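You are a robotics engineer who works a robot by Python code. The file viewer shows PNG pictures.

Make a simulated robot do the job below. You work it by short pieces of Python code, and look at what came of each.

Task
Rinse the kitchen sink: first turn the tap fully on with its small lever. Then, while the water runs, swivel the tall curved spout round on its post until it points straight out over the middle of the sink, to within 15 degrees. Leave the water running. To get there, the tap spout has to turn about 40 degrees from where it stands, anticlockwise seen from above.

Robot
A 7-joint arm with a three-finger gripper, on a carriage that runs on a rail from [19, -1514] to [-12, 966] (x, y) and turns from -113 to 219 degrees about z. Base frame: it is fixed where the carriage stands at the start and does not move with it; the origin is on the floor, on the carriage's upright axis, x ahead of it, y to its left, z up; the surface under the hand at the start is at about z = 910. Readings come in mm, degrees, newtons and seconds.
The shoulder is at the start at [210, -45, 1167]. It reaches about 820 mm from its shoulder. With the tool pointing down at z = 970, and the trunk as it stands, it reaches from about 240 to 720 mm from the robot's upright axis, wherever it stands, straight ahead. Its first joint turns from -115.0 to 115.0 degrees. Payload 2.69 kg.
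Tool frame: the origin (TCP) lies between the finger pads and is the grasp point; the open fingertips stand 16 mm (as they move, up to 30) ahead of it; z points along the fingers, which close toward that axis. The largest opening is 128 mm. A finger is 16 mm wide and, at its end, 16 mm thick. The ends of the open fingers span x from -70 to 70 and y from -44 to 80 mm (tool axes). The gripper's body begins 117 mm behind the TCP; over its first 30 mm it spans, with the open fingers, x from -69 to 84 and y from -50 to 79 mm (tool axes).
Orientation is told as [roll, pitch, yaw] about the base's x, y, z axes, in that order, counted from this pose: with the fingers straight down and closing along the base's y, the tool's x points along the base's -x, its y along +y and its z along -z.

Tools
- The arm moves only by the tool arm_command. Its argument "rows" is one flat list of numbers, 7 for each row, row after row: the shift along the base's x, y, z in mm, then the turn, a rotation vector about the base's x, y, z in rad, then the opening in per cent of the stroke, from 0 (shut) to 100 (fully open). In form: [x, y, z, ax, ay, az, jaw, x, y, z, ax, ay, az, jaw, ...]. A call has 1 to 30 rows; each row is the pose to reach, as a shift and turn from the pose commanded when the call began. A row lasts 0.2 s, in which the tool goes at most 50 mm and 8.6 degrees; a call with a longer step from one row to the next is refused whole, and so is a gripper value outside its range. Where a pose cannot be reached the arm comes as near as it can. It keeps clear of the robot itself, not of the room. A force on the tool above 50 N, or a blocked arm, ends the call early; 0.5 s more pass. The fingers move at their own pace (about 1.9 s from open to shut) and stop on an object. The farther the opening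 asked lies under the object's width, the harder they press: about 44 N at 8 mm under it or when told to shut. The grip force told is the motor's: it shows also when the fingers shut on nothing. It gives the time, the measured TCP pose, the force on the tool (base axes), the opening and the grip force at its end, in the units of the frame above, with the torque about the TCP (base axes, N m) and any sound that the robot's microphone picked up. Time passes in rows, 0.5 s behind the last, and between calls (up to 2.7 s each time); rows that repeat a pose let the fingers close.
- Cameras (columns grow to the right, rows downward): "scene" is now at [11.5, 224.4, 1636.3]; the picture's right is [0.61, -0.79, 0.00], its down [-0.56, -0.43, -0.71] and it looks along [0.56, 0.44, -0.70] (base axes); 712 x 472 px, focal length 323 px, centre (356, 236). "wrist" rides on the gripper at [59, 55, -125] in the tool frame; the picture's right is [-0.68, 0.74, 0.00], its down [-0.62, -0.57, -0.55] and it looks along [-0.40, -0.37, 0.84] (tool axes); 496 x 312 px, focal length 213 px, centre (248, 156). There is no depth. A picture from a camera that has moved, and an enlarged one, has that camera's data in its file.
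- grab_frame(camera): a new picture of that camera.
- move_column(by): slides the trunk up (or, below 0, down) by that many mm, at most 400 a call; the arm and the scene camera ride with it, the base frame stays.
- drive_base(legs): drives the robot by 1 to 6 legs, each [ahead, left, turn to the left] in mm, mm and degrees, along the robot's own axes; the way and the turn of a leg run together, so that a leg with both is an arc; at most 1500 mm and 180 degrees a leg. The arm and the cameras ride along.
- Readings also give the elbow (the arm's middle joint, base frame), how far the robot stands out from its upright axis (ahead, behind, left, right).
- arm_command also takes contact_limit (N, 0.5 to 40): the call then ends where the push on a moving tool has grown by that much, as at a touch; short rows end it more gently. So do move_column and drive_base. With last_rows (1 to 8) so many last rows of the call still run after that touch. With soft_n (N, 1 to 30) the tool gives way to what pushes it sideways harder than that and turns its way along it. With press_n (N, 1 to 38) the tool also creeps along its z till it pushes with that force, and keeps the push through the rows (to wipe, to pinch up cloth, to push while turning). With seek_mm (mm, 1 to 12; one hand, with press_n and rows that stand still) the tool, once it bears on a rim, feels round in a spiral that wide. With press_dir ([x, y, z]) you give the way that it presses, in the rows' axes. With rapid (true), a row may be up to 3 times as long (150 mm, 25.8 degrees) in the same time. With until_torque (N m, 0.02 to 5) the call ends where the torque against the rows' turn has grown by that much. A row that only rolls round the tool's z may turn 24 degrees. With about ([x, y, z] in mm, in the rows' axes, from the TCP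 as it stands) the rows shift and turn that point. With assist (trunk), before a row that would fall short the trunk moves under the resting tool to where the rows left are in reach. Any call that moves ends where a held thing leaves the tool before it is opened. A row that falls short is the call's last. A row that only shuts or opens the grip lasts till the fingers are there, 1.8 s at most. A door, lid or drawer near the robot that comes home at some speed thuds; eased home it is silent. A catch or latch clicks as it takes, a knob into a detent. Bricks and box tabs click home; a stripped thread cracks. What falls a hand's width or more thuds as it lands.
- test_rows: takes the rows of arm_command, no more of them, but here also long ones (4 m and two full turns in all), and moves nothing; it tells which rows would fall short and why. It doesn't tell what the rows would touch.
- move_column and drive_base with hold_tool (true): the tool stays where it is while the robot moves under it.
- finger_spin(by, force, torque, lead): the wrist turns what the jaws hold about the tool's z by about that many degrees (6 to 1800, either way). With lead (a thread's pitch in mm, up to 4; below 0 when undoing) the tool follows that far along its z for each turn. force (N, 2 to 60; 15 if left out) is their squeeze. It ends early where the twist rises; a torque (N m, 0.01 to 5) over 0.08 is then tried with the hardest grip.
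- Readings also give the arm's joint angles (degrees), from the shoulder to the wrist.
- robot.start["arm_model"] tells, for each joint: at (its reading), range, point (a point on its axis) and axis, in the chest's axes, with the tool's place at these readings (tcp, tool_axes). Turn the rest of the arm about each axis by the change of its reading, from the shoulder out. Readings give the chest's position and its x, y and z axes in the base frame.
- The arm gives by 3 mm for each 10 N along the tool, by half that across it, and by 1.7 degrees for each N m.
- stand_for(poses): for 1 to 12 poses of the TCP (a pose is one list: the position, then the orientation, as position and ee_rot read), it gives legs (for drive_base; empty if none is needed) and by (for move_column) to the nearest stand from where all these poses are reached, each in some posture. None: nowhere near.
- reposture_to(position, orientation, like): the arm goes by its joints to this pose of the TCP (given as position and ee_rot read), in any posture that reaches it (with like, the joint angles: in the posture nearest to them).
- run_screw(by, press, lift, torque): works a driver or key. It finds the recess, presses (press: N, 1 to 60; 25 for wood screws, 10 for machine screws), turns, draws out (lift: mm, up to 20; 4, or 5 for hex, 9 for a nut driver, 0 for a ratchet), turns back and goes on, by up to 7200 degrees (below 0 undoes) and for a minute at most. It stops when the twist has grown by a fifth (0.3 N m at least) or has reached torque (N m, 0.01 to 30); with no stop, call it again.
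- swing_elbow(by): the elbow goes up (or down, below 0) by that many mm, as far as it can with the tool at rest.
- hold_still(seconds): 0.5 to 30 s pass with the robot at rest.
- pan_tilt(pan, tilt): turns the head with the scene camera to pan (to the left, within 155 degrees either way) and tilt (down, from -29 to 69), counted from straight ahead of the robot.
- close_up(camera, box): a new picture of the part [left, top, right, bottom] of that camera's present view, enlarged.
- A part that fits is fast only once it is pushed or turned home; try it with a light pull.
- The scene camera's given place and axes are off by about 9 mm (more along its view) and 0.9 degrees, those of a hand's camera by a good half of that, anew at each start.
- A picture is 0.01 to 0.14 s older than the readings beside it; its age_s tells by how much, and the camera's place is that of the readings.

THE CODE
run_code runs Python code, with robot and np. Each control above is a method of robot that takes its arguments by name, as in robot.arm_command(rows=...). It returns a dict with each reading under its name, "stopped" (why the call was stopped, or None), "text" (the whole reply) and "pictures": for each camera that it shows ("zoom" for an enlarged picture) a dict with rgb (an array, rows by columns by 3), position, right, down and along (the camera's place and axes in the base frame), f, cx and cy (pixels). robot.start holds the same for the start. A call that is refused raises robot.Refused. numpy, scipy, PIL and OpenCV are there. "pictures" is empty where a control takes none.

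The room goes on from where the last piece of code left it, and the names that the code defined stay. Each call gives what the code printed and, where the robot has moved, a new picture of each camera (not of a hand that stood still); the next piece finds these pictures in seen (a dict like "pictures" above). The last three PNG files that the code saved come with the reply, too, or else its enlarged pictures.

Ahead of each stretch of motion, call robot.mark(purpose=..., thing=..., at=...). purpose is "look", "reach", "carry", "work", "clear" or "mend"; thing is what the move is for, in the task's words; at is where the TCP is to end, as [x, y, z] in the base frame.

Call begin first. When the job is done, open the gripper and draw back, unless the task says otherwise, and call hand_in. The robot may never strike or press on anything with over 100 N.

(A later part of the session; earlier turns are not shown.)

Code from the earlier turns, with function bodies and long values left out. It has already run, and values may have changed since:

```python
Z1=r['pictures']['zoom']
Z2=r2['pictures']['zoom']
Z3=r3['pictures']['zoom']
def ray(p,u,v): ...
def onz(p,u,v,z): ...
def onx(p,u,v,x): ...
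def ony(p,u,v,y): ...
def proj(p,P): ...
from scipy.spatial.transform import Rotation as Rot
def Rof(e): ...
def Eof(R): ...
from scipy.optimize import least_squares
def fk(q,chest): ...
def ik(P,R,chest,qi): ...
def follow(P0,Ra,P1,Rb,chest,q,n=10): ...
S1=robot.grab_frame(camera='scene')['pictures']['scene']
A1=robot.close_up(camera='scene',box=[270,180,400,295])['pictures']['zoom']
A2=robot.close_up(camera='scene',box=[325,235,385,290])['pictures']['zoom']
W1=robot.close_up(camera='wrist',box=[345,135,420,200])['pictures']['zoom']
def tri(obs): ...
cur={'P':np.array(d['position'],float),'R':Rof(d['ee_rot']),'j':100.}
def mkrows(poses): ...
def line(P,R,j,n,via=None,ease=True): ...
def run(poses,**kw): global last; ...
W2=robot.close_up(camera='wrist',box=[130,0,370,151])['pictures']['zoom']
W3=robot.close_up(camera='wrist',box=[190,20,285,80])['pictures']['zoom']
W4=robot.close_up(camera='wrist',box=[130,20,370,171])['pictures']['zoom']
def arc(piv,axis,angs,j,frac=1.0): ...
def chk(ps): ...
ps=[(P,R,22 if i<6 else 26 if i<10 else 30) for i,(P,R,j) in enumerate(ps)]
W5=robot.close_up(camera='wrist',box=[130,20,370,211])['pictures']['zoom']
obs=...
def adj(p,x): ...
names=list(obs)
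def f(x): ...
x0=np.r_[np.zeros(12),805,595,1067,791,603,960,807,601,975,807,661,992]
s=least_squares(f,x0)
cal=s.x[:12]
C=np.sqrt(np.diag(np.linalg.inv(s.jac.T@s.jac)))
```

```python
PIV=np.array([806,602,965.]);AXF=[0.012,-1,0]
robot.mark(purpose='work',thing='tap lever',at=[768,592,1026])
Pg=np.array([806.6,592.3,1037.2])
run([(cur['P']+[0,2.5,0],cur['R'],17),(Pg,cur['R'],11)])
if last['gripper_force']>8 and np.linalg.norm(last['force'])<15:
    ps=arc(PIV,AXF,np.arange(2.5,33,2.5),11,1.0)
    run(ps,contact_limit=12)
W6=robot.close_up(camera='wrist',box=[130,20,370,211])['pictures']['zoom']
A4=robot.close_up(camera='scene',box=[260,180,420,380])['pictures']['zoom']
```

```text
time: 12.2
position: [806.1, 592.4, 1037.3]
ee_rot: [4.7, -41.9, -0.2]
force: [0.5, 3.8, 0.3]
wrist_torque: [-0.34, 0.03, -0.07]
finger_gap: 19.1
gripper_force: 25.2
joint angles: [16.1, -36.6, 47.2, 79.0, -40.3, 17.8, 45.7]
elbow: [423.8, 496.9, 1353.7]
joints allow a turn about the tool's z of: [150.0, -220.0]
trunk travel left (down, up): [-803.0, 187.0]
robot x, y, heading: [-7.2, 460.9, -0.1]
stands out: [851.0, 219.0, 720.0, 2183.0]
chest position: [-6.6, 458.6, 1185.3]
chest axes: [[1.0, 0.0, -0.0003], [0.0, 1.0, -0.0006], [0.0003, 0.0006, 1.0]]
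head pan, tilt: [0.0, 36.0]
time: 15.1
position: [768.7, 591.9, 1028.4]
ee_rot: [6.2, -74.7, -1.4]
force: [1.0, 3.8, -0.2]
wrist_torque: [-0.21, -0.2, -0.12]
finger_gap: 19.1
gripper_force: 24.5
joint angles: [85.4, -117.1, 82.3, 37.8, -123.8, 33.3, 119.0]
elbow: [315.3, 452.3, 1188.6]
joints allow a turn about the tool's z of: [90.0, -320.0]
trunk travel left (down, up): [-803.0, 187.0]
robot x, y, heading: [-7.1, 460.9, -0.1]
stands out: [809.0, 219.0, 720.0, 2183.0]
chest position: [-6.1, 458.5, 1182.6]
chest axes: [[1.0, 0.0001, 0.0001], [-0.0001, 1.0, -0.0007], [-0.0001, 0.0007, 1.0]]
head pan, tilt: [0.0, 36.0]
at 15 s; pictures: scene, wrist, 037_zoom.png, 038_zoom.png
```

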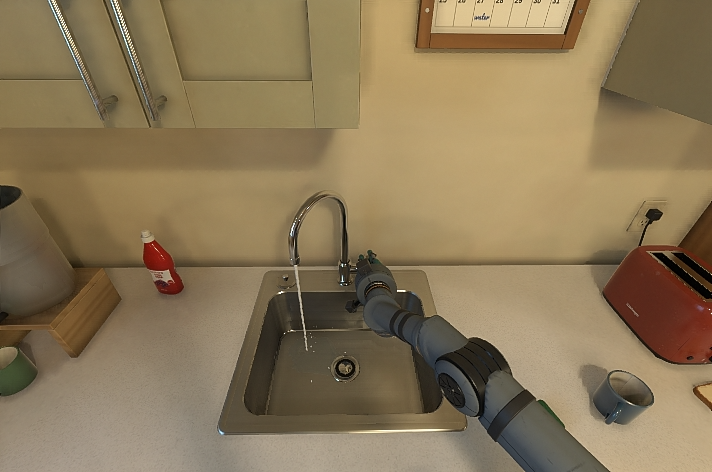

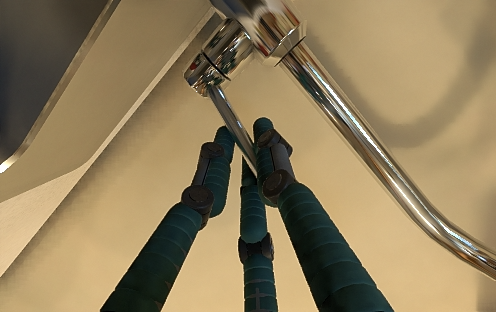

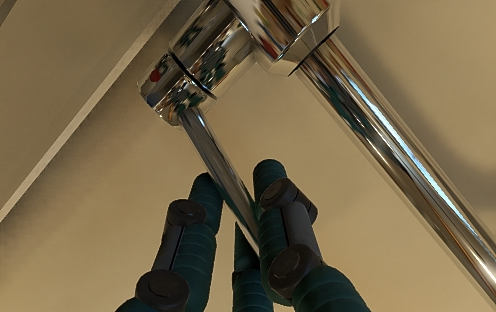

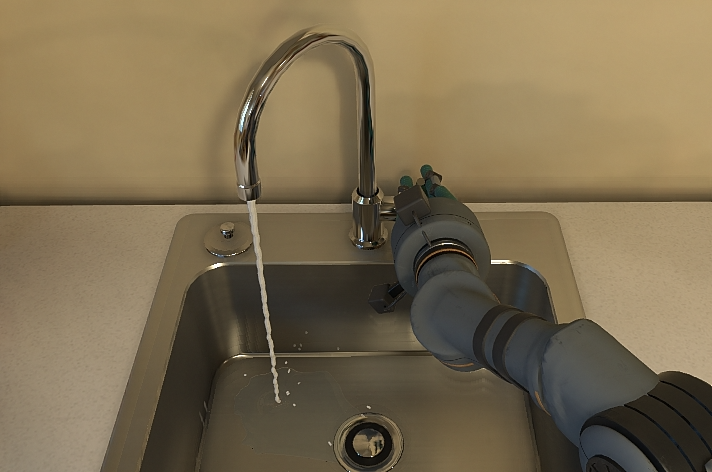

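```python
chk(arc(PIV,AXF,np.arange(5,61,8),11,0.3));print()
chk(arc(PIV,AXF,np.arange(5,61,8),11,0.0))
# how the pin sits between the three fingers as it swings toward the tool axis
from scipy.optimize import brentq
def segd(a,b,c,d):
    t=np.linspace(0,1,200)[:,None];A=a+(b-a)*t;e=d-c
    u=np.clip((A-c)@e/(e@e),0,1)[:,None];return np.linalg.norm(A-c-u*e,axis=1).min()
for th in (42,35,30,25,20,15,10,5,0):
    u=np.array([-np.sin(np.radians(th)),0,-np.cos(np.radians(th))])
    def g(rho,ang):
        o=np.array([0,rho-13,0]);c=np.array([rho*np.cos(ang),rho*np.sin(ang),0])
        return segd(o+u*30,o-u*55,c+[0,0,-45],c+[0,0,23])-13
    rr=[brentq(g,12,25,args=(np.radians(a),)) for a in (-30,210)]
    print(th,'gap',2*(np.array(rr)-8),'yoff',np.array(rr)-13)
```

```text
[ 762.6  591.8 1022.6] [  8.1 -76.1  -3. ] [  88.7 -120.1   84.5   35.5 -126.8   33.6  121.6] 0.0 [ 304.5  452.2 1175.3] [ 491.8  566.6 1089.3]
[ 755.   591.7 1016. ] [  8.8 -78.5  -3.7] [  91.9 -123.4   87.9   32.2 -131.1   35.6  124.2] 0.0 [ 294.6  452.  1157.8] [ 481.6  566.5 1071.3]
[ 748.4  591.6 1008.3] [ 10.  -80.9  -4.9] [  94.1 -125.7   91.5   28.9 -135.2   37.8  126.6] 0.0 [ 286.6  451.8 1139.9] [ 473.   566.4 1052.2]
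[742.9 591.5 999.9] [ 12.  -83.2  -6.8] [  95.  -126.8   95.2   25.7 -139.2   40.4  128.6] 0.0 [ 280.7  451.2 1121.6] [ 465.9  566.3 1032.1]
[738.7 591.5 990.7] [ 16.1 -85.6 -10.9] [  94.5 -126.8   98.9   22.6 -142.8   43.3  130.2] 0.0 [ 277.   450.4 1103.4] [ 460.6  566.2 1011.3]
[735.7 591.4 981.1] [ 29.4 -87.9 -24.3] [  92.6 -125.4  102.6   19.8 -146.2   46.7  131.5] 0.0 [ 275.9  449.4 1085.5] [457.  566.2 990. ]
[734.2 591.4 971.1] [ 124.4  -89.  -119.2] [  89.4 -122.9  106.3   17.3 -149.5   50.5  132.4] 0.0 [ 277.3  448.2 1068.2] [455.3 566.1 968.4]

[ 762.6  591.8 1022.6] [  7.7 -74.6  -2.6] [  87.8 -119.3   82.8   37.5 -124.7   32.7  120.5] 0.0 [ 306.8  452.5 1183.8] [ 493.6  566.6 1096.4]
[ 755.   591.7 1016. ] [  7.7 -74.6  -2.6] [  90.2 -121.7   83.6   37.4 -125.8   33.1  121.5] 0.0 [ 300.3  452.7 1179.7] [ 486.   566.5 1089.8]
[ 748.4  591.6 1008.3] [  7.7 -74.6  -2.6] [  92.1 -123.7   84.6   37.  -126.9   33.5  122.6] 0.0 [ 294.7  452.9 1174.6] [ 479.5  566.4 1082.1]
[742.9 591.5 999.9] [  7.7 -74.6  -2.6] [  93.6 -125.2   85.8   36.5 -128.    34.   123.6] 0.0 [ 290.3  453.3 1168.6] [ 474.   566.4 1073.7]
[738.7 591.5 990.7] [  7.7 -74.6  -2.6] [  94.6 -126.3   87.1   35.8 -129.    34.4  124.6] 0.0 [ 287.1  453.6 1162. ] [ 469.7  566.3 1064.6]
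[735.7 591.4 981.1] [  7.7 -74.6  -2.6] [  94.9 -126.7   88.6   35.  -130.    34.9  125.5] 0.0 [ 285.3  453.8 1154.7] [ 466.8  566.3 1054.9]
[734.2 591.4 971.1] [  7.7 -74.6  -2.6] [  94.7 -126.6   90.1   34.1 -130.8   35.4  126.2] 0.0 [ 284.9  453.9 1146.9] [ 465.3  566.3 1045. ]
42 gap [18.7 18.7] yoff [4.3 4.3]
35 gap [18.7 18.7] yoff [4.3 4.3]
30 gap [18.6 18.7] yoff [4.3 4.3]
25 gap [18.  18.4] yoff [4.  4.2]
20 gap [17.  17.7] yoff [3.5 3.8]
15 gap [15.7 16.5] yoff [2.8 3.2]
10 gap [14.1 14.8] yoff [2.  2.4]
5 gap [12.2 12.7] yoff [1.1 1.4]
0 gap [10. 10.] yoff [0. 0.]
at 15 s; pictures: none, as the robot has not moved
```

```python
angs=np.arange(2.5,63,2.5);fr=0.15
ps=arc(PIV,AXF,angs,11,fr)
out=[]
for a,(P,R,j) in zip(angs,ps):
    th=abs(42-a*(1-fr));yo=np.interp(th,[0,5,10,15,20,25,30],[0,1.2,2.2,3,3.6,4.1,4.3])
    out.append((P+[0,4.3-yo,0],R,11 if th>17 else 8 if th>8 else 5.5))
robot.mark(purpose='work',thing='tap lever',at=[float(x) for x in out[-1][0]])
run(out,contact_limit=9)
v=cur['P']-PIV;print('TCP angle',np.degrees(np.arctan2(-v[0],v[2])))
W7=robot.close_up(camera='wrist',box=[130,20,370,211])['pictures']['zoom']
A5=robot.close_up(camera='scene',box=[260,180,420,380])['pictures']['zoom']
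```

```text
time: 16.4
position: [766.2, 591.2, 1027.5]
ee_rot: [5.7, -76.0, -0.8]
force: [-2.6, 3.0, -0.2]
wrist_torque: [-0.2, -0.11, -0.09]
finger_gap: 19.1
gripper_force: 24.0
joint angles: [87.0, -118.7, 83.8, 36.1, -125.7, 33.8, 120.1]
elbow: [308.3, 449.7, 1179.3]
joints allow a turn about the tool's z of: [90.0, -320.0]
trunk travel left (down, up): [-801.0, 189.0]
robot x, y, heading: [-7.2, 460.9, -0.1]
stands out: [806.0, 219.0, 720.0, 2183.0]
chest position: [-6.3, 458.2, 1182.6]
chest axes: [[1.0, 0.0, 0.0002], [0.0, 1.0, -0.0005], [-0.0002, 0.0005, 1.0]]
head pan, tilt: [0.0, 36.0]
stopped in row 3: the force on the tool changed by as much as was asked; the commanded pose now lies on the row's line, as far along as the tool got
TCP angle 32.48898416881289
at 16 s; pictures: scene, wrist, 041_zoom.png, 042_zoom.png
```

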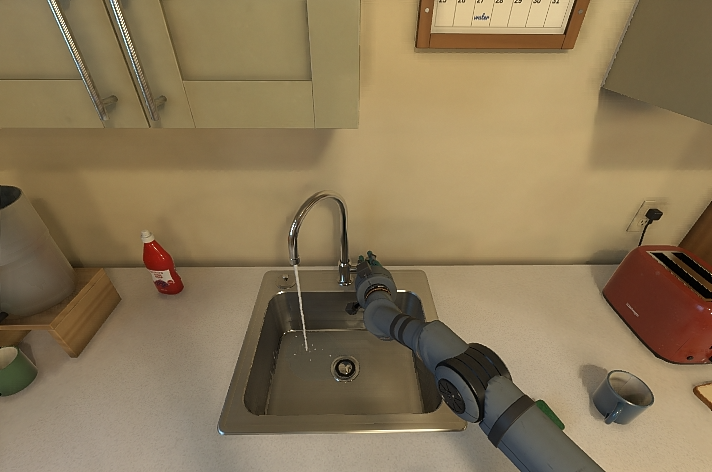

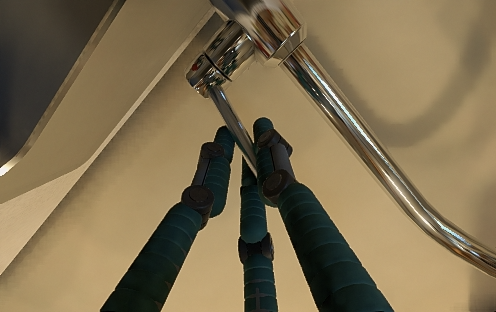

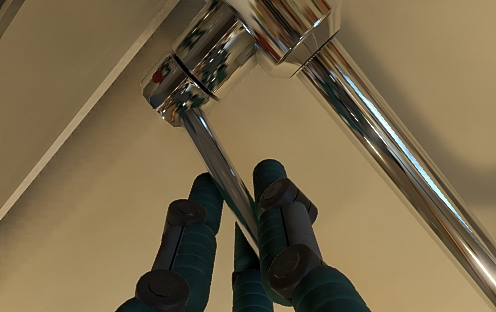

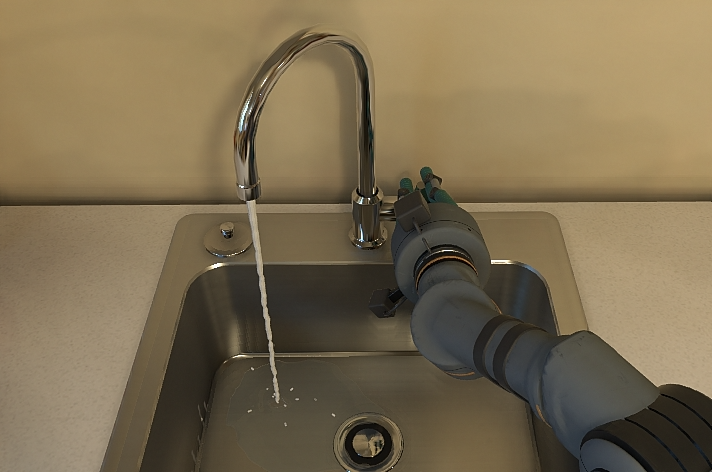

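```python
cur['j']=11
angs=np.arange(2.5,61,2.5);fr=0.2
ps=arc(PIV,AXF,angs,11,fr)
out=[]
for a,(P,R,j) in zip(angs,ps):
    th=abs(41-a*(1-fr));yo=np.interp(th,[0,5,10,15,20,25,30],[0,1.2,2.2,3,3.6,4.1,4.3])
    out.append((P+[0,4.8-yo,0],R,11 if th>17 else 8 if th>8 else 5.5))
robot.mark(purpose='work',thing='tap lever',at=[float(x) for x in out[-1][0]])
run(out,contact_limit=20)
v=cur['P']-PIV;print('TCP angle',np.degrees(np.arctan2(-v[0],v[2])),np.hypot(v[0],v[2]))
print('hub torque',last['wrist_torque'][1]+np.cross(v/1000,last['force'])[1])
W8=robot.close_up(camera='wrist',box=[130,20,370,211])['pictures']['zoom']
A6=robot.close_up(camera='scene',box=[260,180,420,380])['pictures']['zoom']
```

```text
time: 18.4
position: [756.5, 591.3, 1020.8]
ee_rot: [7.1, -78.9, -2.5]
force: [3.6, 4.5, -0.5]
wrist_torque: [-0.12, -0.22, -0.19]
finger_gap: 19.1
gripper_force: 24.4
joint angles: [90.9, -122.7, 87.8, 31.9, -130.3, 36.4, 122.8]
elbow: [298.4, 450.7, 1159.1]
joints allow a turn about the tool's z of: [80.0, -320.0]
trunk travel left (down, up): [-801.0, 189.0]
robot x, y, heading: [-7.2, 460.9, -0.1]
stands out: [797.0, 218.0, 720.0, 2183.0]
chest position: [-5.6, 458.5, 1182.5]
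chest axes: [[1.0, 0.0, -0.0005], [0.0, 1.0, -0.0007], [0.0005, 0.0007, 1.0]]
head pan, tilt: [0.0, 36.0]
stopped in row 8: the force on the tool changed by as much as was asked; the commanded pose now lies on the row's line, as far along as the tool got
TCP angle 41.57612875506935 74.59148744997646
hub torque -0.04387000000000016
at 18 s; pictures: scene, wrist, 045_zoom.png, 046_zoom.png
```

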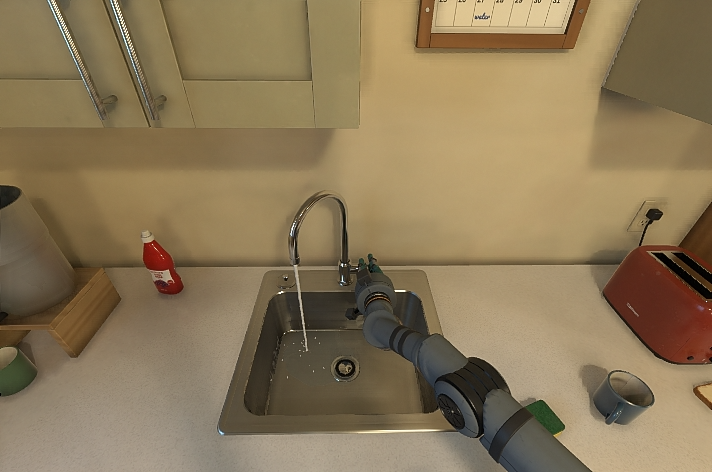

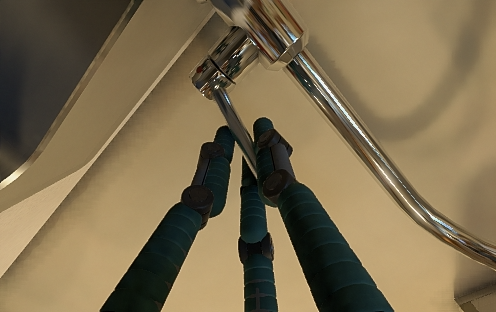

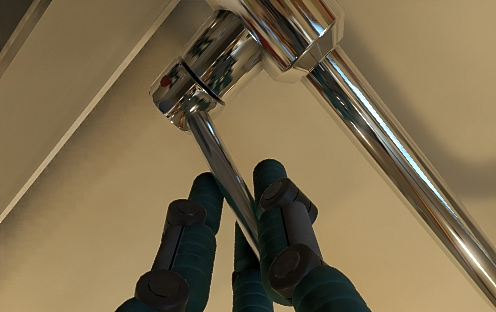

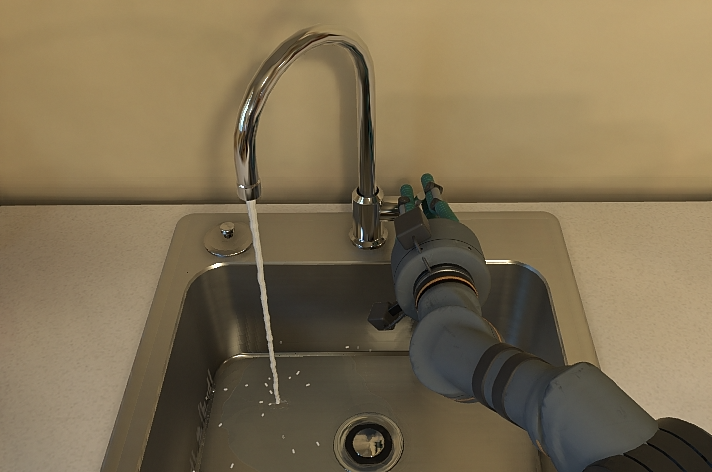

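```python
cur['j']=11
ps=arc(PIV,AXF,[1,2,3],11,1.0)
robot.mark(purpose='work',thing='tap lever',at=[float(x) for x in ps[-1][0]])
run(ps)
def lev():
    v=np.array(last['position'])-PIV;print('TCP angle',np.degrees(np.arctan2(-v[0],v[2])),np.hypot(v[0],v[2]))
    print('hub torque',last['wrist_torque'][1]+np.cross(v/1000,last['force'])[1])
lev()
W9=robot.close_up(camera='wrist',box=[130,20,370,211])['pictures']['zoom']
A7=robot.close_up(camera='scene',box=[260,180,420,380])['pictures']['zoom']
```

```text
time: 19.5
position: [756.6, 592.1, 1020.2]
ee_rot: [8.3, -81.9, -3.7]
force: [8.3, 5.1, 2.9]
wrist_torque: [-0.25, -0.04, -0.33]
finger_gap: 19.1
gripper_force: 24.7
joint angles: [91.7, -123.6, 91.3, 27.9, -134.3, 38.5, 124.7]
elbow: [292.0, 451.2, 1141.1]
joints allow a turn about the tool's z of: [70.0, -320.0]
trunk travel left (down, up): [-801.0, 189.0]
robot x, y, heading: [-7.2, 460.9, -0.1]
stands out: [795.0, 218.0, 720.0, 2183.0]
chest position: [-5.9, 459.0, 1183.8]
chest axes: [[1.0, 0.0, -0.0008], [0.0, 1.0, -0.0008], [0.0008, 0.0008, 1.0]]
head pan, tilt: [0.0, 36.0]
TCP angle 41.82623742003818 74.07698697976318
hub torque 0.5614200000000004
at 19 s; pictures: scene, wrist, 049_zoom.png, 050_zoom.png
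```

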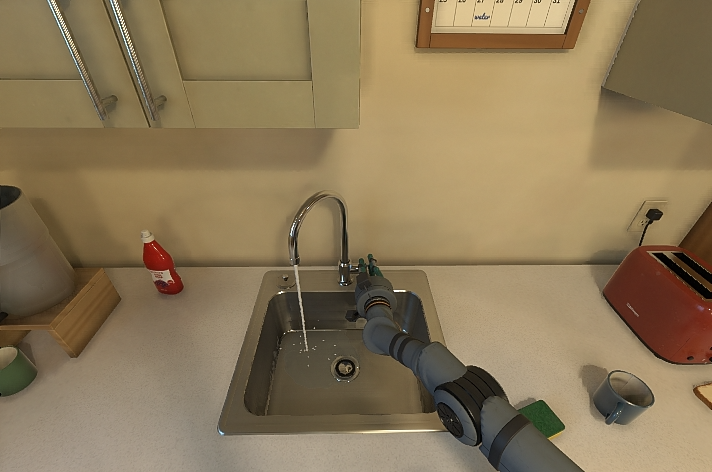

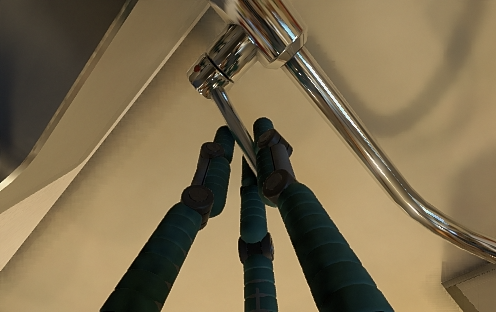

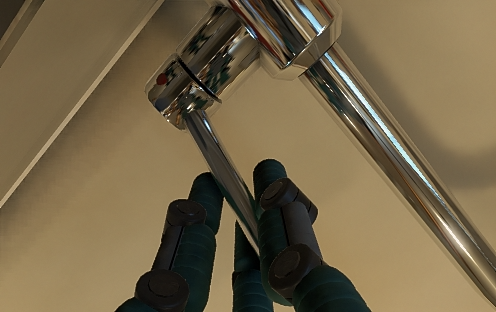

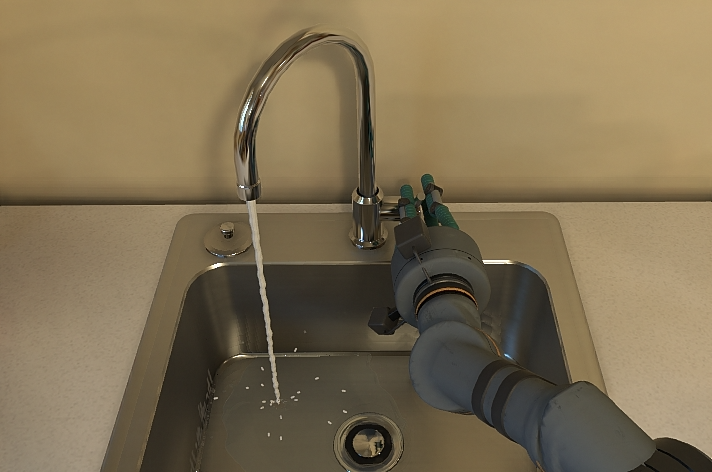

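```python
last=robot.hold_still(seconds=0.5);print(last['text']);lev()
import cv2
def reddot(p):
    im=p['rgb'].astype(float);m=((im[...,0]>2.6*im[...,1])&(im[...,0]>35)).astype(np.uint8)
    n,l,st,c=cv2.connectedComponentsWithStats(m);i=1+np.argmax(st[1:,4]);return c[i],st[i,4]
for n,p in dict(W4=W4,W5=W5,W6=W6,W7=W7,W8=W8,W9=W9).items():
    c,a=reddot(p);X=ony(adj(p,cal[6:]),*c,602.4);v=X-PIV
    print(n,c,a,X,np.degrees(np.arctan2(-v[2],-v[0])))
for n,p,a,b in (('W6',W6,(190,116),(243,215)),('W7',W7,(192,118),(243,213)),('W8',W8,(198,119),(244,213)),('W9',W9,(195,119),(244,213))):
    pa=adj(p,cal[6:]);A=ony(pa,*a,600.5);B=ony(pa,*b,596.5);v=B-A;w=B-PIV
    print(n,A,B,np.degrees(np.arctan2(-v[0],v[2])),np.degrees(np.arctan2(-w[0],w[2])))
for n,p in dict(A4=A4,A5=A5,A6=A6,A7=A7).items():
    im=p['rgb'].astype(float)[280:345,240:290,2];print(n,(im>90).sum(1).mean())
```

```text
time: 20.0
position: [756.6, 592.1, 1020.2]
ee_rot: [8.5, -82.0, -3.9]
force: [9.8, 6.4, 3.4]
mean force: [9.02, 6.29, 3.31]
wrist_torque: [-0.29, 0.01, -0.35]
finger_gap: 19.1
gripper_force: 24.6
joint angles: [91.8, -123.6, 91.3, 27.9, -134.3, 38.5, 124.7]
elbow: [292.0, 451.2, 1141.1]
trunk travel left (down, up): [-801.0, 189.0]
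robot x, y, heading: [-7.2, 460.9, -0.1]
stands out: [795.0, 219.0, 720.0, 2183.0]
chest position: [-5.8, 459.1, 1183.7]
chest axes: [[1.0, 0.0, -0.0009], [0.0, 1.0, -0.0008], [0.0009, 0.0008, 1.0]]
head pan, tilt: [0.0, 36.0]
TCP angle 41.82623742003818 74.07698697976318
hub torque 0.7189200000000004
W4 [146.9  84.5] 155 [788.4 602.4 967.5] -8.082054598861363
W5 [461.7 207.1] 108 [ 469.4  602.4 1113.1] -23.755625339765267
W6 [154.5  75.7] 91 [792.1 602.4 956.8] 30.71897099958783
W7 [267.6  46.3] 113 [ -94.6  602.4 1092.9] -8.08081347376174
W8 [264.6  42. ] 114 [-213.7  602.4 1058.7] -5.25157976670654
W9 [252.8  27.7] 150 [-121.9  602.4 1036. ] -4.37836856319512
W6 [798.2 600.5 978.8] [ 764.9  596.5 1026.4] 34.942641349472694 33.78606772863552
W7 [795.3 600.5 978.8] [ 762.9  596.5 1024.2] 35.47314325599235 36.03192298789432
W8 [796.8 600.5 975.9] [ 755.1  596.5 1018.1] 44.66745460290184 43.81758465336307
W9 [790.5 600.5 976.9] [ 751.6  596.5 1017.2] 44.05910078776706 46.21733532986728
A4 4.769230769230769
A5 5.061538461538461
A6 5.3538461538461535
A7 5.369230769230769
at 20 s; pictures: scene, wrist
```

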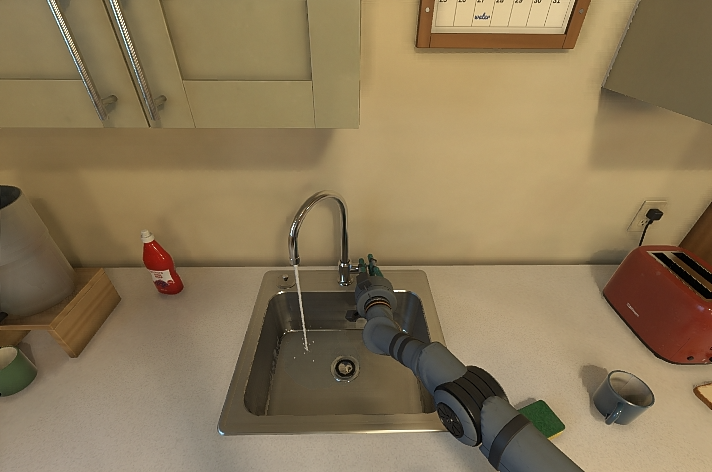

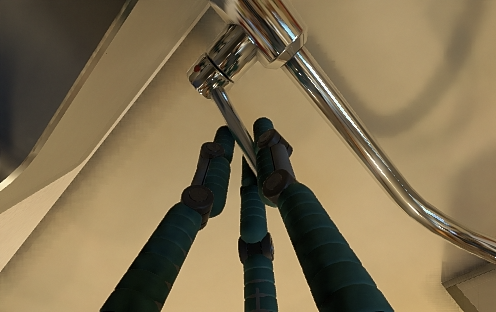

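```python
from PIL import Image,ImageDraw
Z1c=adj(Z1,cal[:6]);A1c=adj(A1,cal[:6])
POST=np.array([805.7,660.7])
def spout(h,rad,zc,phi):
    u=np.array([np.cos(np.radians(h)),np.sin(np.radians(h))]);phi=np.radians(phi)
    return np.r_[POST+u*rad*(1+np.cos(phi)),zc+rad*np.sin(phi)]
ring=tri([(Z1c,199,234),(A1c,189,322)]);print(ring);v=ring[0][:2]-POST;print(np.degrees(np.arctan2(v[1],v[0])),np.linalg.norm(v))
pts=[(Z1c,[(200,175),(218,122),(265,83),(325,65),(385,82),(418,120)]),(A1c,[(184,230),(203,160),(245,103),(322,61),(372,82)])]
def f(x):
    res=[]
    for p,L in pts:
        c=np.array([proj(p,spout(*x,ph)) for ph in np.linspace(-10,180,900)])
        res+=[np.linalg.norm(c-np.array(uv),axis=1).min() for uv in L]
    res+=list((spout(*x,0)[:2]-ring[0][:2])*2)
    return res
s=least_squares(f,[141,95,1180],diff_step=1e-3);print(s.x,s.fun);H0,RAD,ZC=s.x
ims=[]
for p,_ in pts:
    im=Image.fromarray(p['rgb']);D=ImageDraw.Draw(im)
    for ph in range(0,181,10):
        u,v=proj(p,spout(H0,RAD,ZC,ph));D.ellipse([u-2,v-2,u+2,v+2],fill='red')
    ims.append(np.array(im)[:,120:520])
Image.fromarray(np.hstack(ims)).save('fit.png')
S1c=adj(S1,cal[:6]);Z3c=adj(Z3,cal[:6])
dr=tri([(Z3c,357,327),(S1c,345,369)])[0];print('drain',dr,np.degrees(np.arctan2(*(dr[:2]-POST)[::-1]))%360)
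def gpose(h,phi,dy):
    P=spout(h,RAD,ZC,phi);R=Rof([0,-(90-phi),h-180])
    R=Rot.from_rotvec(-R[:,0]*np.radians(dy)).as_matrix()@R
    return P,R
ch=np.array(last['chest position'])
for phi,dy in ((15,0),(15,20),(30,0),(30,20),(40,15)):
    q=np.array(last['joint angles']);P,R=cur['P'],cur['R'];print(phi,dy)
    Pg,Rg=gpose(H0,phi,dy)
    for P2,R2 in [(P-R[:,2]*90+[0,0,30],R),(Pg-Rg[:,2]*85,Rg),(Pg,Rg),gpose(160,phi,dy),gpose(181,phi,dy),(gpose(181,phi,dy)[0]-gpose(181,phi,dy)[1][:,2]*110,gpose(181,phi,dy)[1])]:
        q,e=follow(P,R,P2,R2,ch,q);P,R=P2,R2;pt=fk(q,ch)[2];print('  ',P,q,round(e,1),pt[3],pt[5])
```

```text
(array([ 657.7,  778.9, 1135.3]), array([1.4, 1.4]))
141.38764869505405 189.3956004748871
[ 141.4   94.7 1169.8] [1.7 2.7 0.3 0.6 0.3 0.8 1.3 1.6 0.7 1.  0.1 0.1 0.2]
drain [597.9 659.4 748.6] 180.3505764638747
15 0
   [ 664.8  584.  1060.7] [  99.5 -135.    66.2   77.8 -156.5   61.1  142.3] 0.0 [ 253.8  465.1 1267.6] [ 388.5  561.3 1099.8]
   [ 596.2  828.3 1216.3] [ -24.5  -43.8   63.9   32.1 -121.2  132.2   52.1] 0.0 [ 298.   778.3 1278.5] [ 385.   997.2 1288.8]
   [ 660.3  777.  1194.3] [ -12.   -50.    67.3   30.1 -115.5  121.7   58.1] 0.0 [ 338.5  737.8 1262. ] [ 449.1  945.9 1266.8]
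   [ 630.8  724.4 1194.3] [  38.5 -104.9   59.    48.1 -106.9   98.8   75.4] 0.0 [ 283.1  603.4 1301.8] [ 376.6  816.9 1266.8]
   [ 619.6  657.5 1194.3] [  80.  -132.5   44.1   79.2 -114.1   58.2  105.6] 0.0 [ 218.7  483.  1365.4] [ 349.1  652.8 1266.8]
   [ 513.3  655.6 1222.8] [  65.2 -135.    26.5  105.6 -113.9   76.   108.5] 0.0 [ 175.2  466.3 1425.2] [ 242.9  650.9 1295.3]
15 20
   [ 664.8  584.  1060.7] [  99.5 -135.    66.2   77.8 -156.5   61.1  142.3] 0.0 [ 253.8  465.1 1267.6] [ 388.5  561.3 1099.8]
   [ 581.9  802.5 1215. ] [  21.5  -97.2   59.4   43.2 -111.1  110.2   72.7] 0.0 [ 265.7  658.5 1299.6] [ 323.6  886.4 1283.1]
   [ 660.3  777.  1194.3] [  23.8  -90.1   63.7   39.1 -107.2   97.9   76.5] 0.0 [ 307.6  645.7 1279.7] [ 402.   860.9 1262.5]
   [ 630.8  724.4 1194.3] [  67.7 -126.7   52.7   62.4 -107.5   65.2   98.6] 0.0 [ 242.6  527.8 1329.7] [ 359.2  721.3 1262.4]
   [ 619.6  657.5 1194.3] [  96.5 -134.    40.3   88.1 -154.    32.6  149.8] 0.0 [ 205.2  432.7 1379.9] [ 367.1  557.3 1262.4]
   [ 520.4  618.1 1221. ] [  89.5 -135.    18.7  121.  -155.4   47.3  149.3] 0.0 [ 143.6  391.5 1444.5] [ 267.9  517.9 1289.2]
30 0
   [ 664.8  584.  1060.7] [  99.5 -135.    66.2   77.8 -156.5   61.1  142.3] 0.0 [ 253.8  465.1 1267.6] [ 388.5  561.3 1099.8]
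   [ 610.2  817.  1259.6] [ -39.8  -19.2   54.9   23.9 -107.   127.8   38.3] 0.0 [ 306.5  778.4 1320. ] [ 420.8  968.4 1399.7]
   [ 667.7  771.1 1217.1] [ -20.5  -35.4   59.3   25.3 -100.8  119.1   47.1] 0.0 [ 350.   733.2 1300.3] [ 478.3  922.5 1357.2]
   [ 639.6  721.1 1217.1] [ 31.7 -94.1  52.1  40.4 -90.3  98.7  58.2] 0.0 [ 303.   596.5 1332.4] [ 411.8  804.1 1357.2]
   [ 629.   657.6 1217.1] [  73.9 -124.    41.1   62.4  -76.5   56.2   66. ] 0.0 [ 235.9  473.3 1377.2] [ 386.6  653.4 1357.2]
   [ 533.8  656.  1272.1] [  74.6 -135.    26.7   75.   -80.3   67.9   66.3] 0.0 [ 175.1  447.1 1424.7] [ 291.3  651.8 1412.2]
30 20
   [ 664.8  584.  1060.7] [  99.5 -135.    66.2   77.8 -156.5   61.1  142.3] 0.0 [ 253.8  465.1 1267.6] [ 388.5  561.3 1099.8]
   [ 595.5  791.6 1257.1] [ 15.4 -86.3  46.9  43.2 -95.3 105.5  66.5] 0.0 [ 281.8  638.6 1354.3] [ 357.8  859.1 1388.7]
   [ 667.7  771.1 1217.1] [ 19.  -81.2  53.7  39.2 -89.9  93.3  70.2] 0.0 [ 320.5  631.2 1325.5] [ 430.   838.6 1348.7]
   [ 639.6  721.1 1217.1] [  58.1 -114.4   44.2   58.4  -80.5   60.9   78.9] 0.0 [ 262.4  513.5 1365.2] [ 392.8  709.1 1348.7]
   [ 629.   657.6 1217.1] [  80.3 -118.5   32.    81.3  -71.    16.    80.5] 0.0 [ 223.8  416.9 1408.8] [ 402.9  557.9 1348.7]
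   [ 540.2  618.4 1268.8] [  87.5 -128.1   14.    97.7  -68.8   19.    77.5] 0.0 [ 139.6  369.5 1454. ] [ 314.   518.7 1400.4]
40 15
   [ 664.8  584.  1060.7] [  99.5 -135.    66.2   77.8 -156.5   61.1  142.3] 0.0 [ 253.8  465.1 1267.6] [ 388.5  561.3 1099.8]
   [ 612.2  787.3 1283.4] [ -3.4 -60.2  41.2  37.4 -87.6 111.9  52.5] 0.0 [ 306.7  661.6 1376.8] [ 405.2  860.  1457.3]
   [ 675.1  765.2 1230.6] [  4.7 -61.4  49.4  34.4 -80.8 100.   57.8] 0.0 [ 342.9  647.5 1344.2] [ 468.1  837.9 1404.6]
   [ 648.5  717.9 1230.6] [ 42.8 -97.6  41.5  50.  -67.3  73.8  59.8] 0.0 [ 294.3  529.5 1375.6] [ 429.1  720.7 1404.6]
   [ 638.5  657.8 1230.6] [  65.6 -105.9   30.4   70.5  -39.4   38.1   40.7] 0.0 [ 252.9  429.5 1413.8] [ 432.6  581.7 1404.6]
   [ 557.6  627.9 1298.9] [  70.7 -115.1   15.2   78.2  -41.7   48.1   37.9] 0.0 [ 184.2  387.4 1451.7] [ 351.8  551.8 1472.9]
at 20 s; pictures: fit.png
```

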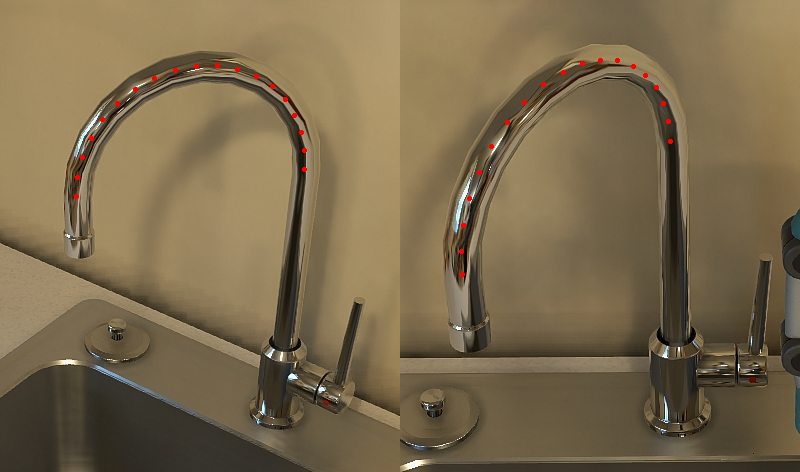

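```python
PHI,DY=25,8
Pc,Rg=gpose(H0,PHI,DY);Pg=Pc-Rg[:,1]*8-Rg[:,2]*3
pre2=Pg-Rg[:,2]*75
cur['P']=np.array([753.7,591.3,1018.1]) if False else cur['P']
j_old=cur['j'];cur['j']=42
ps=[(cur['P'],cur['R'],42)]+line(pre2,Rg,56,18,via=[[640,585,1050],[540,600,1130],[500,800,1265]])
sp=np.array([spout(H0,RAD,ZC,p) for p in range(0,181,5)]+[np.r_[spout(H0,RAD,ZC,0)[:2],z] for z in range(900,1170,10)])
lv=np.array([PIV+[-.707*t,-0.07*t,.707*t] for t in range(20,106,5)])
ok=True
for P,R,j in ps:
    rho=j*.64+8
    F=np.array([P+R@[rho*np.cos(a),rho*np.sin(a),z] for a in np.radians([90,-30,210]) for z in range(-60,24,6)])
    cam=P+R@[59,55,-125]
    a=np.linalg.norm(F[:,None]-sp,axis=2).min()-19;b=np.linalg.norm(F[:,None]-lv,axis=2).min()-13
    print(P,round(a),round(b),round(np.linalg.norm(sp-cam,axis=1).min()));ok&=a>15 and b>3
t=robot.test_rows(rows=mkrows(ps))['text'];print(t,ok)
if ok and 'every row' in t:
    robot.mark(purpose='clear',thing='tap lever',at=[float(x) for x in cur['P']])
    run(ps[:1])
    robot.mark(purpose='reach',thing='tap spout',at=[float(x) for x in Pg])
    run(ps[1:])
    W10=robot.grab_frame(camera='wrist')['pictures']['wrist']
    im=Image.fromarray(W10['rgb']).resize((992,624));D=ImageDraw.Draw(im)
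    for ph in range(0,181,10):
        u,v=2*proj(adj(W10,cal[6:]),spout(H0,RAD,ZC,ph));D.ellipse([u-2,v-2,u+2,v+2],fill='red')
    im.save('w.png')
    A8=robot.close_up(camera='scene',box=[325,235,385,290])['pictures']['zoom'];Image.fromarray(A8['rgb']).save('lev.png')
```

```text
[ 753.6  591.3 1018.1] 135 13 148
[ 743.7  590.8 1021.1] 135 14 150
[ 729.2  590.4 1025.9] 136 15 153
[ 710.5  590.6 1033.2] 135 18 157
[ 688.5  592.2 1043.4] 131 29 164
[ 664.2  596.5 1057.1] 126 49 173
[ 638.9  604.5 1074.3] 119 71 182
[ 614.   617.4 1095.1] 109 99 191
[ 591.2  635.4 1118.6] 98 130 200
[ 572.   658.3 1143.8] 86 162 208
[ 557.8  684.6 1168.9] 75 194 216
[ 549.3  712.3 1192.2] 68 223 223
[ 546.8  738.7 1212.1] 65 248 229
[ 549.9  761.5 1227.3] 66 266 233
[ 557.6  779.3 1237.4] 66 278 235
[ 568.2  791.3 1242.8] 64 282 232
[ 579.9  798.2 1244.3] 60 281 227
[ 590.8  801.2 1243.5] 55 278 220
[ 599.1  801.9 1242. ] 51 273 214
every row is in reach True
time: 21.8
position: [755.7, 592.3, 1020.0]
ee_rot: [7.3, -81.8, -3.0]
force: [-0.1, -0.4, -0.1]
mean force: [0.66, 0.36, 0.1]
wrist_torque: [-0.01, 0.01, -0.01]
finger_gap: 53.6
gripper_force: 0.0
joint angles: [91.5, -123.6, 91.1, 28.2, -133.9, 38.9, 124.1]
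elbow: [290.4, 449.8, 1142.1]
joints allow a turn about the tool's z of: [70.0, -320.0]
trunk travel left (down, up): [-801.0, 189.0]
robot x, y, heading: [-7.2, 460.9, -0.1]
stands out: [798.0, 219.0, 720.0, 2183.0]
chest position: [-6.9, 456.7, 1185.5]
chest axes: [[1.0, 0.0, 0.0], [0.0, 1.0, 0.0], [0.0, 0.0, 1.0]]
head pan, tilt: [0.0, 36.0]
time: 26.2
position: [597.6, 800.4, 1243.1]
ee_rot: [9.3, -65.1, -39.6]
force: [-0.2, -0.6, 1.0]
wrist_torque: [0.01, 0.04, -0.02]
finger_gap: 70.0
gripper_force: 0.1
joint angles: [-6.8, -62.8, 50.4, 43.2, -105.0, 119.1, 61.0]
elbow: [295.9, 704.0, 1341.1]
joints allow a turn about the tool's z of: [140.0, -250.0]
trunk travel left (down, up): [-801.0, 189.0]
robot x, y, heading: [-7.2, 460.9, -0.1]
stands out: [656.0, 218.0, 720.0, 2183.0]
chest position: [-7.0, 456.5, 1185.0]
chest axes: [[1.0, 0.0, 0.0002], [0.0, 1.0, 0.0002], [-0.0002, -0.0002, 1.0]]
head pan, tilt: [0.0, 36.0]
at 26 s; pictures: scene, wrist, w.png, lev.png
```

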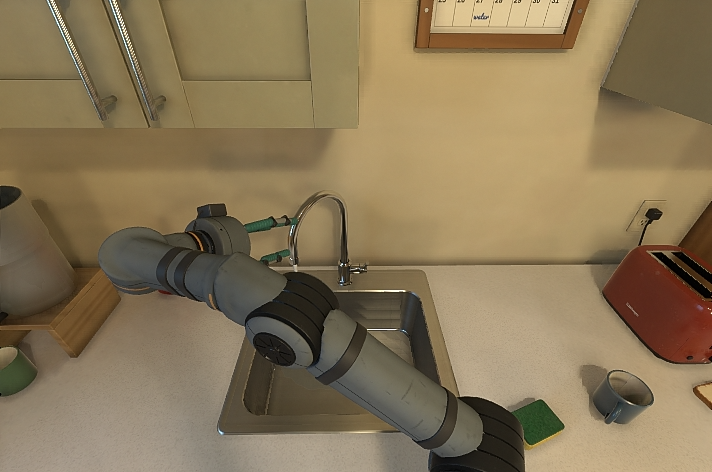

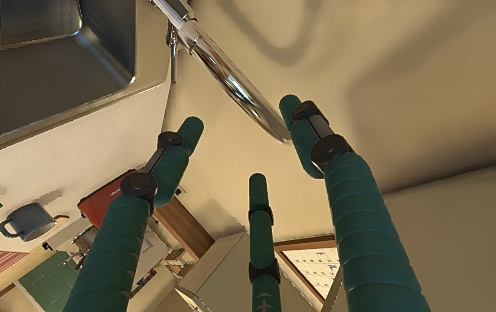

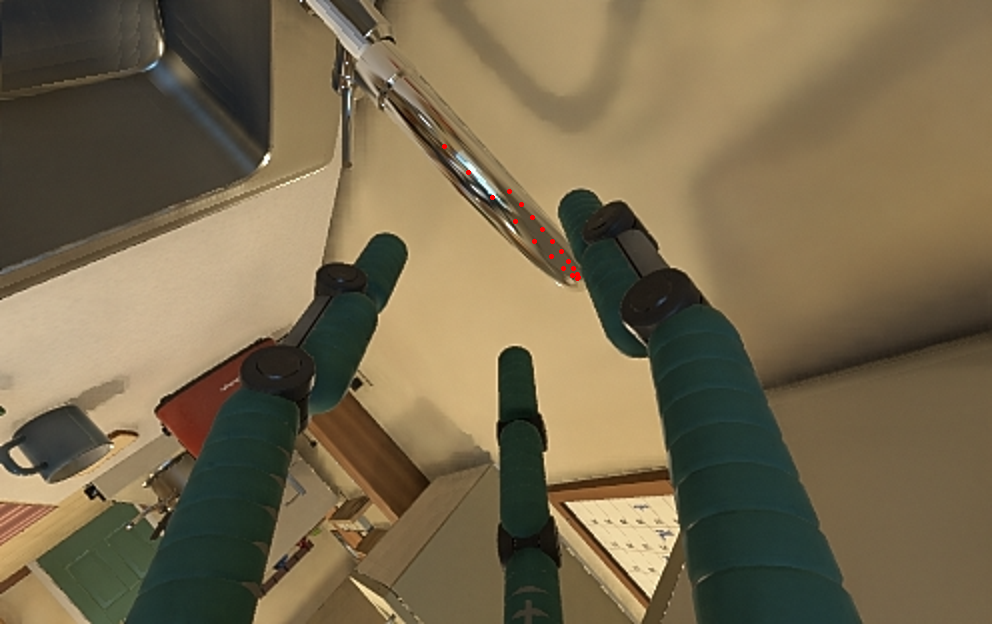

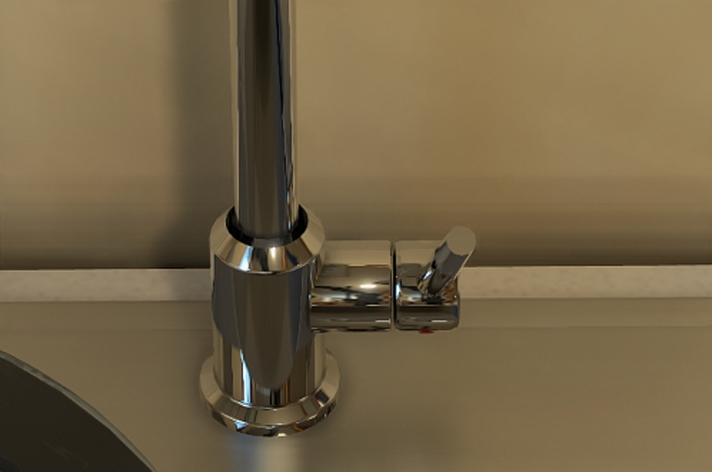

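```python
def levang(p,uv):
    A=np.arange(0,90,.25);e=[np.linalg.norm(proj(adj(p,cal[:6]),[806-105*np.sin(np.radians(a)),594.2,965+105*np.cos(np.radians(a))])-uv) for a in A];return A[np.argmin(e)],min(e)
print('lever',levang(A2,(455,65)),levang(A8,(461,240)))
Pg=Pc-Rg[:,1]*6.5-Rg[:,2]*3
robot.mark(purpose='reach',thing='tap spout',at=[float(x) for x in Pg])
run(line(Pg,Rg,50,6)+[(Pg,Rg,23.5)])
if last['gripper_force']>5 and np.linalg.norm(last['force'])<15 and not last['stopped']:
    n=18;s=np.arange(1,n+1)/n;s=0.5*s+0.5*(0.5-0.5*np.cos(np.pi*s))
    ps=arc([*POST,1200],[0,0,1],39.4*s,23.5)
    t=robot.test_rows(rows=mkrows(ps))['text'];print(t)
    if 'every row' in t:
        robot.mark(purpose='work',thing='tap spout',at=[float(x) for x in ps[-1][0]])
        run(ps,contact_limit=25)
A9=robot.close_up(camera='scene',box=[250,170,450,400])['pictures']['zoom']
```

```text
lever (np.float64(0.0), np.float64(2.5640491450122926)) (np.float64(39.5), np.float64(2.344184547466513))
time: 28.8
position: [656.7, 767.8, 1212.0]
ee_rot: [9.4, -64.9, -39.4]
force: [-0.4, 0.0, 0.0]
wrist_torque: [-0.02, 0.04, 0.05]
finger_gap: 35.5
gripper_force: 24.7
joint angles: [0.9, -63.6, 55.0, 41.3, -99.7, 108.0, 66.3]
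elbow: [328.4, 684.3, 1321.0]
joints allow a turn about the tool's z of: [130.0, -260.0]
trunk travel left (down, up): [-801.0, 189.0]
robot x, y, heading: [-7.2, 460.9, -0.1]
stands out: [708.0, 218.0, 720.0, 2183.0]
chest position: [-6.9, 456.8, 1185.0]
chest axes: [[1.0, 0.0, 0.0], [0.0, 1.0, -0.0001], [0.0, 0.0001, 1.0]]
head pan, tilt: [0.0, 36.0]
every row is in reach
time: 34.4
position: [624.3, 651.6, 1211.3]
ee_rot: [9.5, -65.1, -0.1]
force: [1.0, 0.7, 2.4]
wrist_torque: [0.01, -0.17, 0.19]
finger_gap: 35.5
gripper_force: 24.6
joint angles: [74.9, -122.0, 33.2, 84.9, -97.2, 38.4, 98.6]
elbow: [223.0, 443.2, 1403.9]
joints allow a turn about the tool's z of: [90.0, -300.0]
trunk travel left (down, up): [-801.0, 189.0]
robot x, y, heading: [-7.2, 460.9, -0.1]
stands out: [672.0, 218.0, 720.0, 2183.0]
chest position: [-6.2, 456.8, 1184.8]
chest axes: [[1.0, 0.0001, 0.0], [-0.0001, 1.0, 0.0001], [0.0, -0.0001, 1.0]]
head pan, tilt: [0.0, 36.0]
at 34 s; pictures: scene, wrist, 063_zoom.png
```

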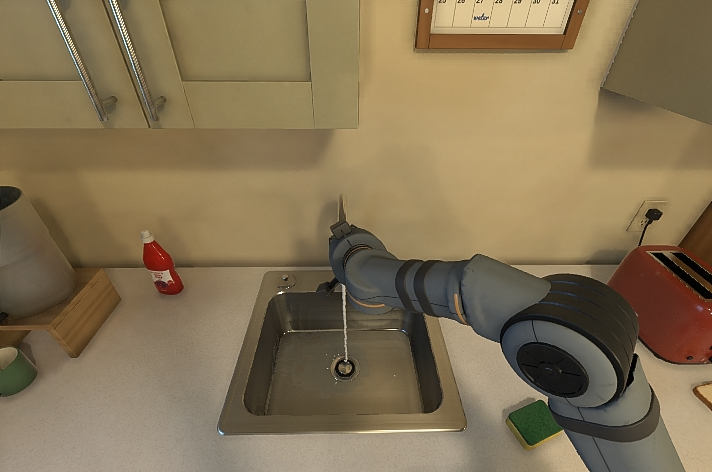

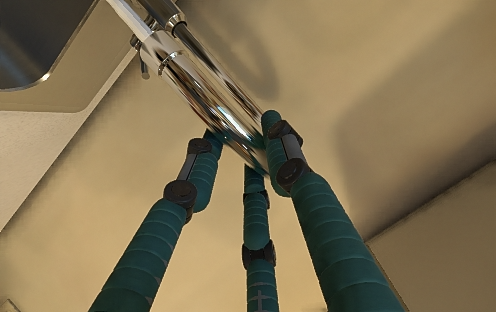

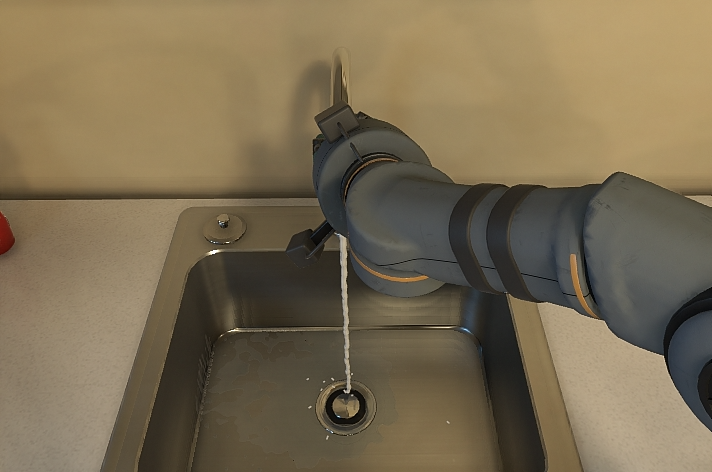

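```python
Pe=cur['P']-cur['R'][:,2]*130+[0,-35,0]
cur['j']=55
ps=[(cur['P'],cur['R'],55)]+line(Pe,cur['R'],100,8,via=[cur['P']-cur['R'][:,2]*100])
t=robot.test_rows(rows=mkrows(ps))['text'];print(t)
if 'every row' in t:
    robot.mark(purpose='clear',thing='tap spout',at=[float(x) for x in Pe])
    run(ps)
A10=robot.close_up(camera='scene',box=[250,170,450,400])['pictures']['zoom']
A11=robot.close_up(camera='scene',box=[325,235,385,290])['pictures']['zoom']
W11=robot.close_up(camera='wrist',box=[130,0,370,151])['pictures']['zoom']
```

```text
every row is in reach
time: 37.2
position: [507.2, 594.7, 1266.3]
ee_rot: [8.9, -64.8, 0.2]
force: [-0.1, -0.1, -0.3]
wrist_torque: [0.02, 0.01, 0.02]
finger_gap: 128.0
gripper_force: 0.1
joint angles: [58.5, -120.5, 0.6, 119.6, -97.9, 53.6, 99.0]
elbow: [154.0, 356.9, 1472.4]
joints allow a turn about the tool's z of: [70.0, -270.0]
trunk travel left (down, up): [-801.0, 189.0]
robot x, y, heading: [-7.2, 460.9, -0.1]
stands out: [564.0, 219.0, 720.0, 2183.0]
chest position: [-5.8, 457.3, 1183.5]
chest axes: [[1.0, 0.0, -0.0001], [0.0, 1.0, 0.0001], [0.0001, -0.0001, 1.0]]
head pan, tilt: [0.0, 36.0]
at 37 s; pictures: scene, wrist, 067_zoom.png, 068_zoom.png, 069_zoom.png
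```

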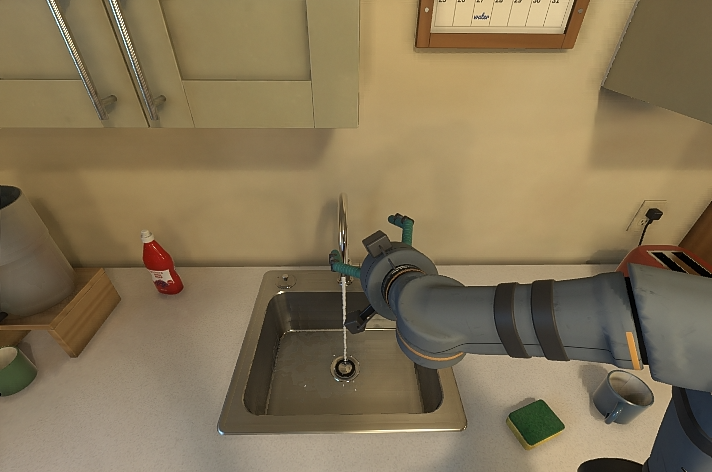

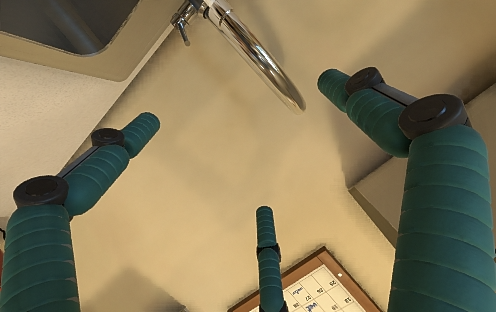

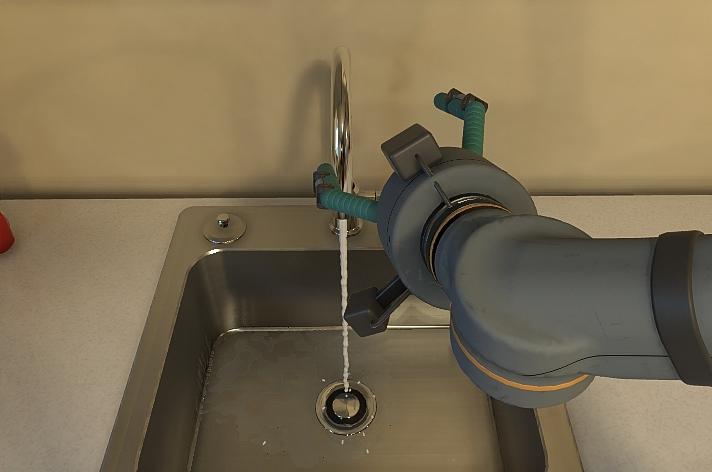

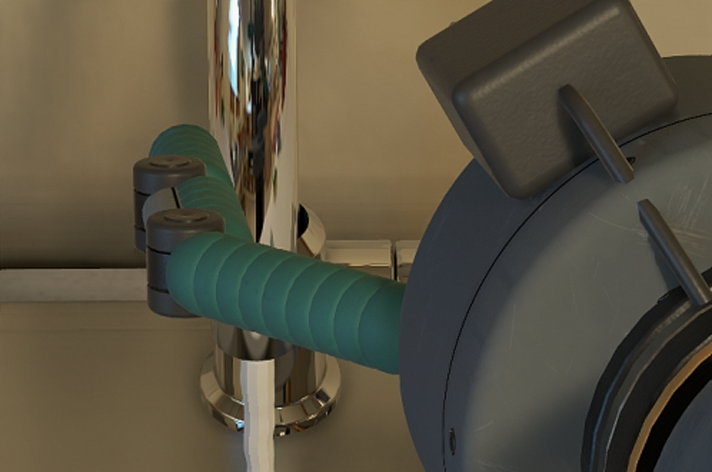

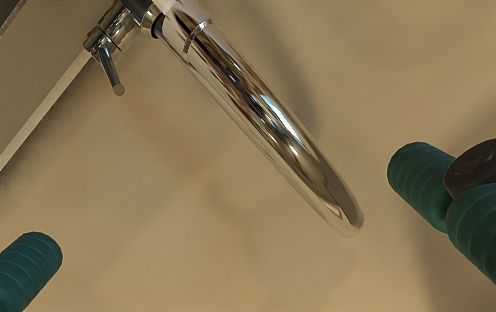

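```python
N=onx(adj(A11,cal[:6]),258,358,616.5);v=N[:2]-POST;print('nozzle',N,'heading',np.degrees(np.arctan2(v[1],v[0]))%360,'target ~180.5')
T=ony(adj(W11,cal[6:]),119,90,594.2);print('lever tip',T,np.degrees(np.arctan2(806-T[0],T[2]-962)))
im=A10['rgb'].astype(float)[345:375,335:360,2];print('stream px',(im>110).sum(1).mean())
```

```text
nozzle [ 616.5  655.7 1107.2] heading 181.52183672065718 target ~180.5
lever tip [ 719.5  594.2 1056.3] 42.50959759960408
stream px 4.0
at 37 s; pictures: none, as the robot has not moved
```

Request:
hand_in()

```text
Handed in.
```

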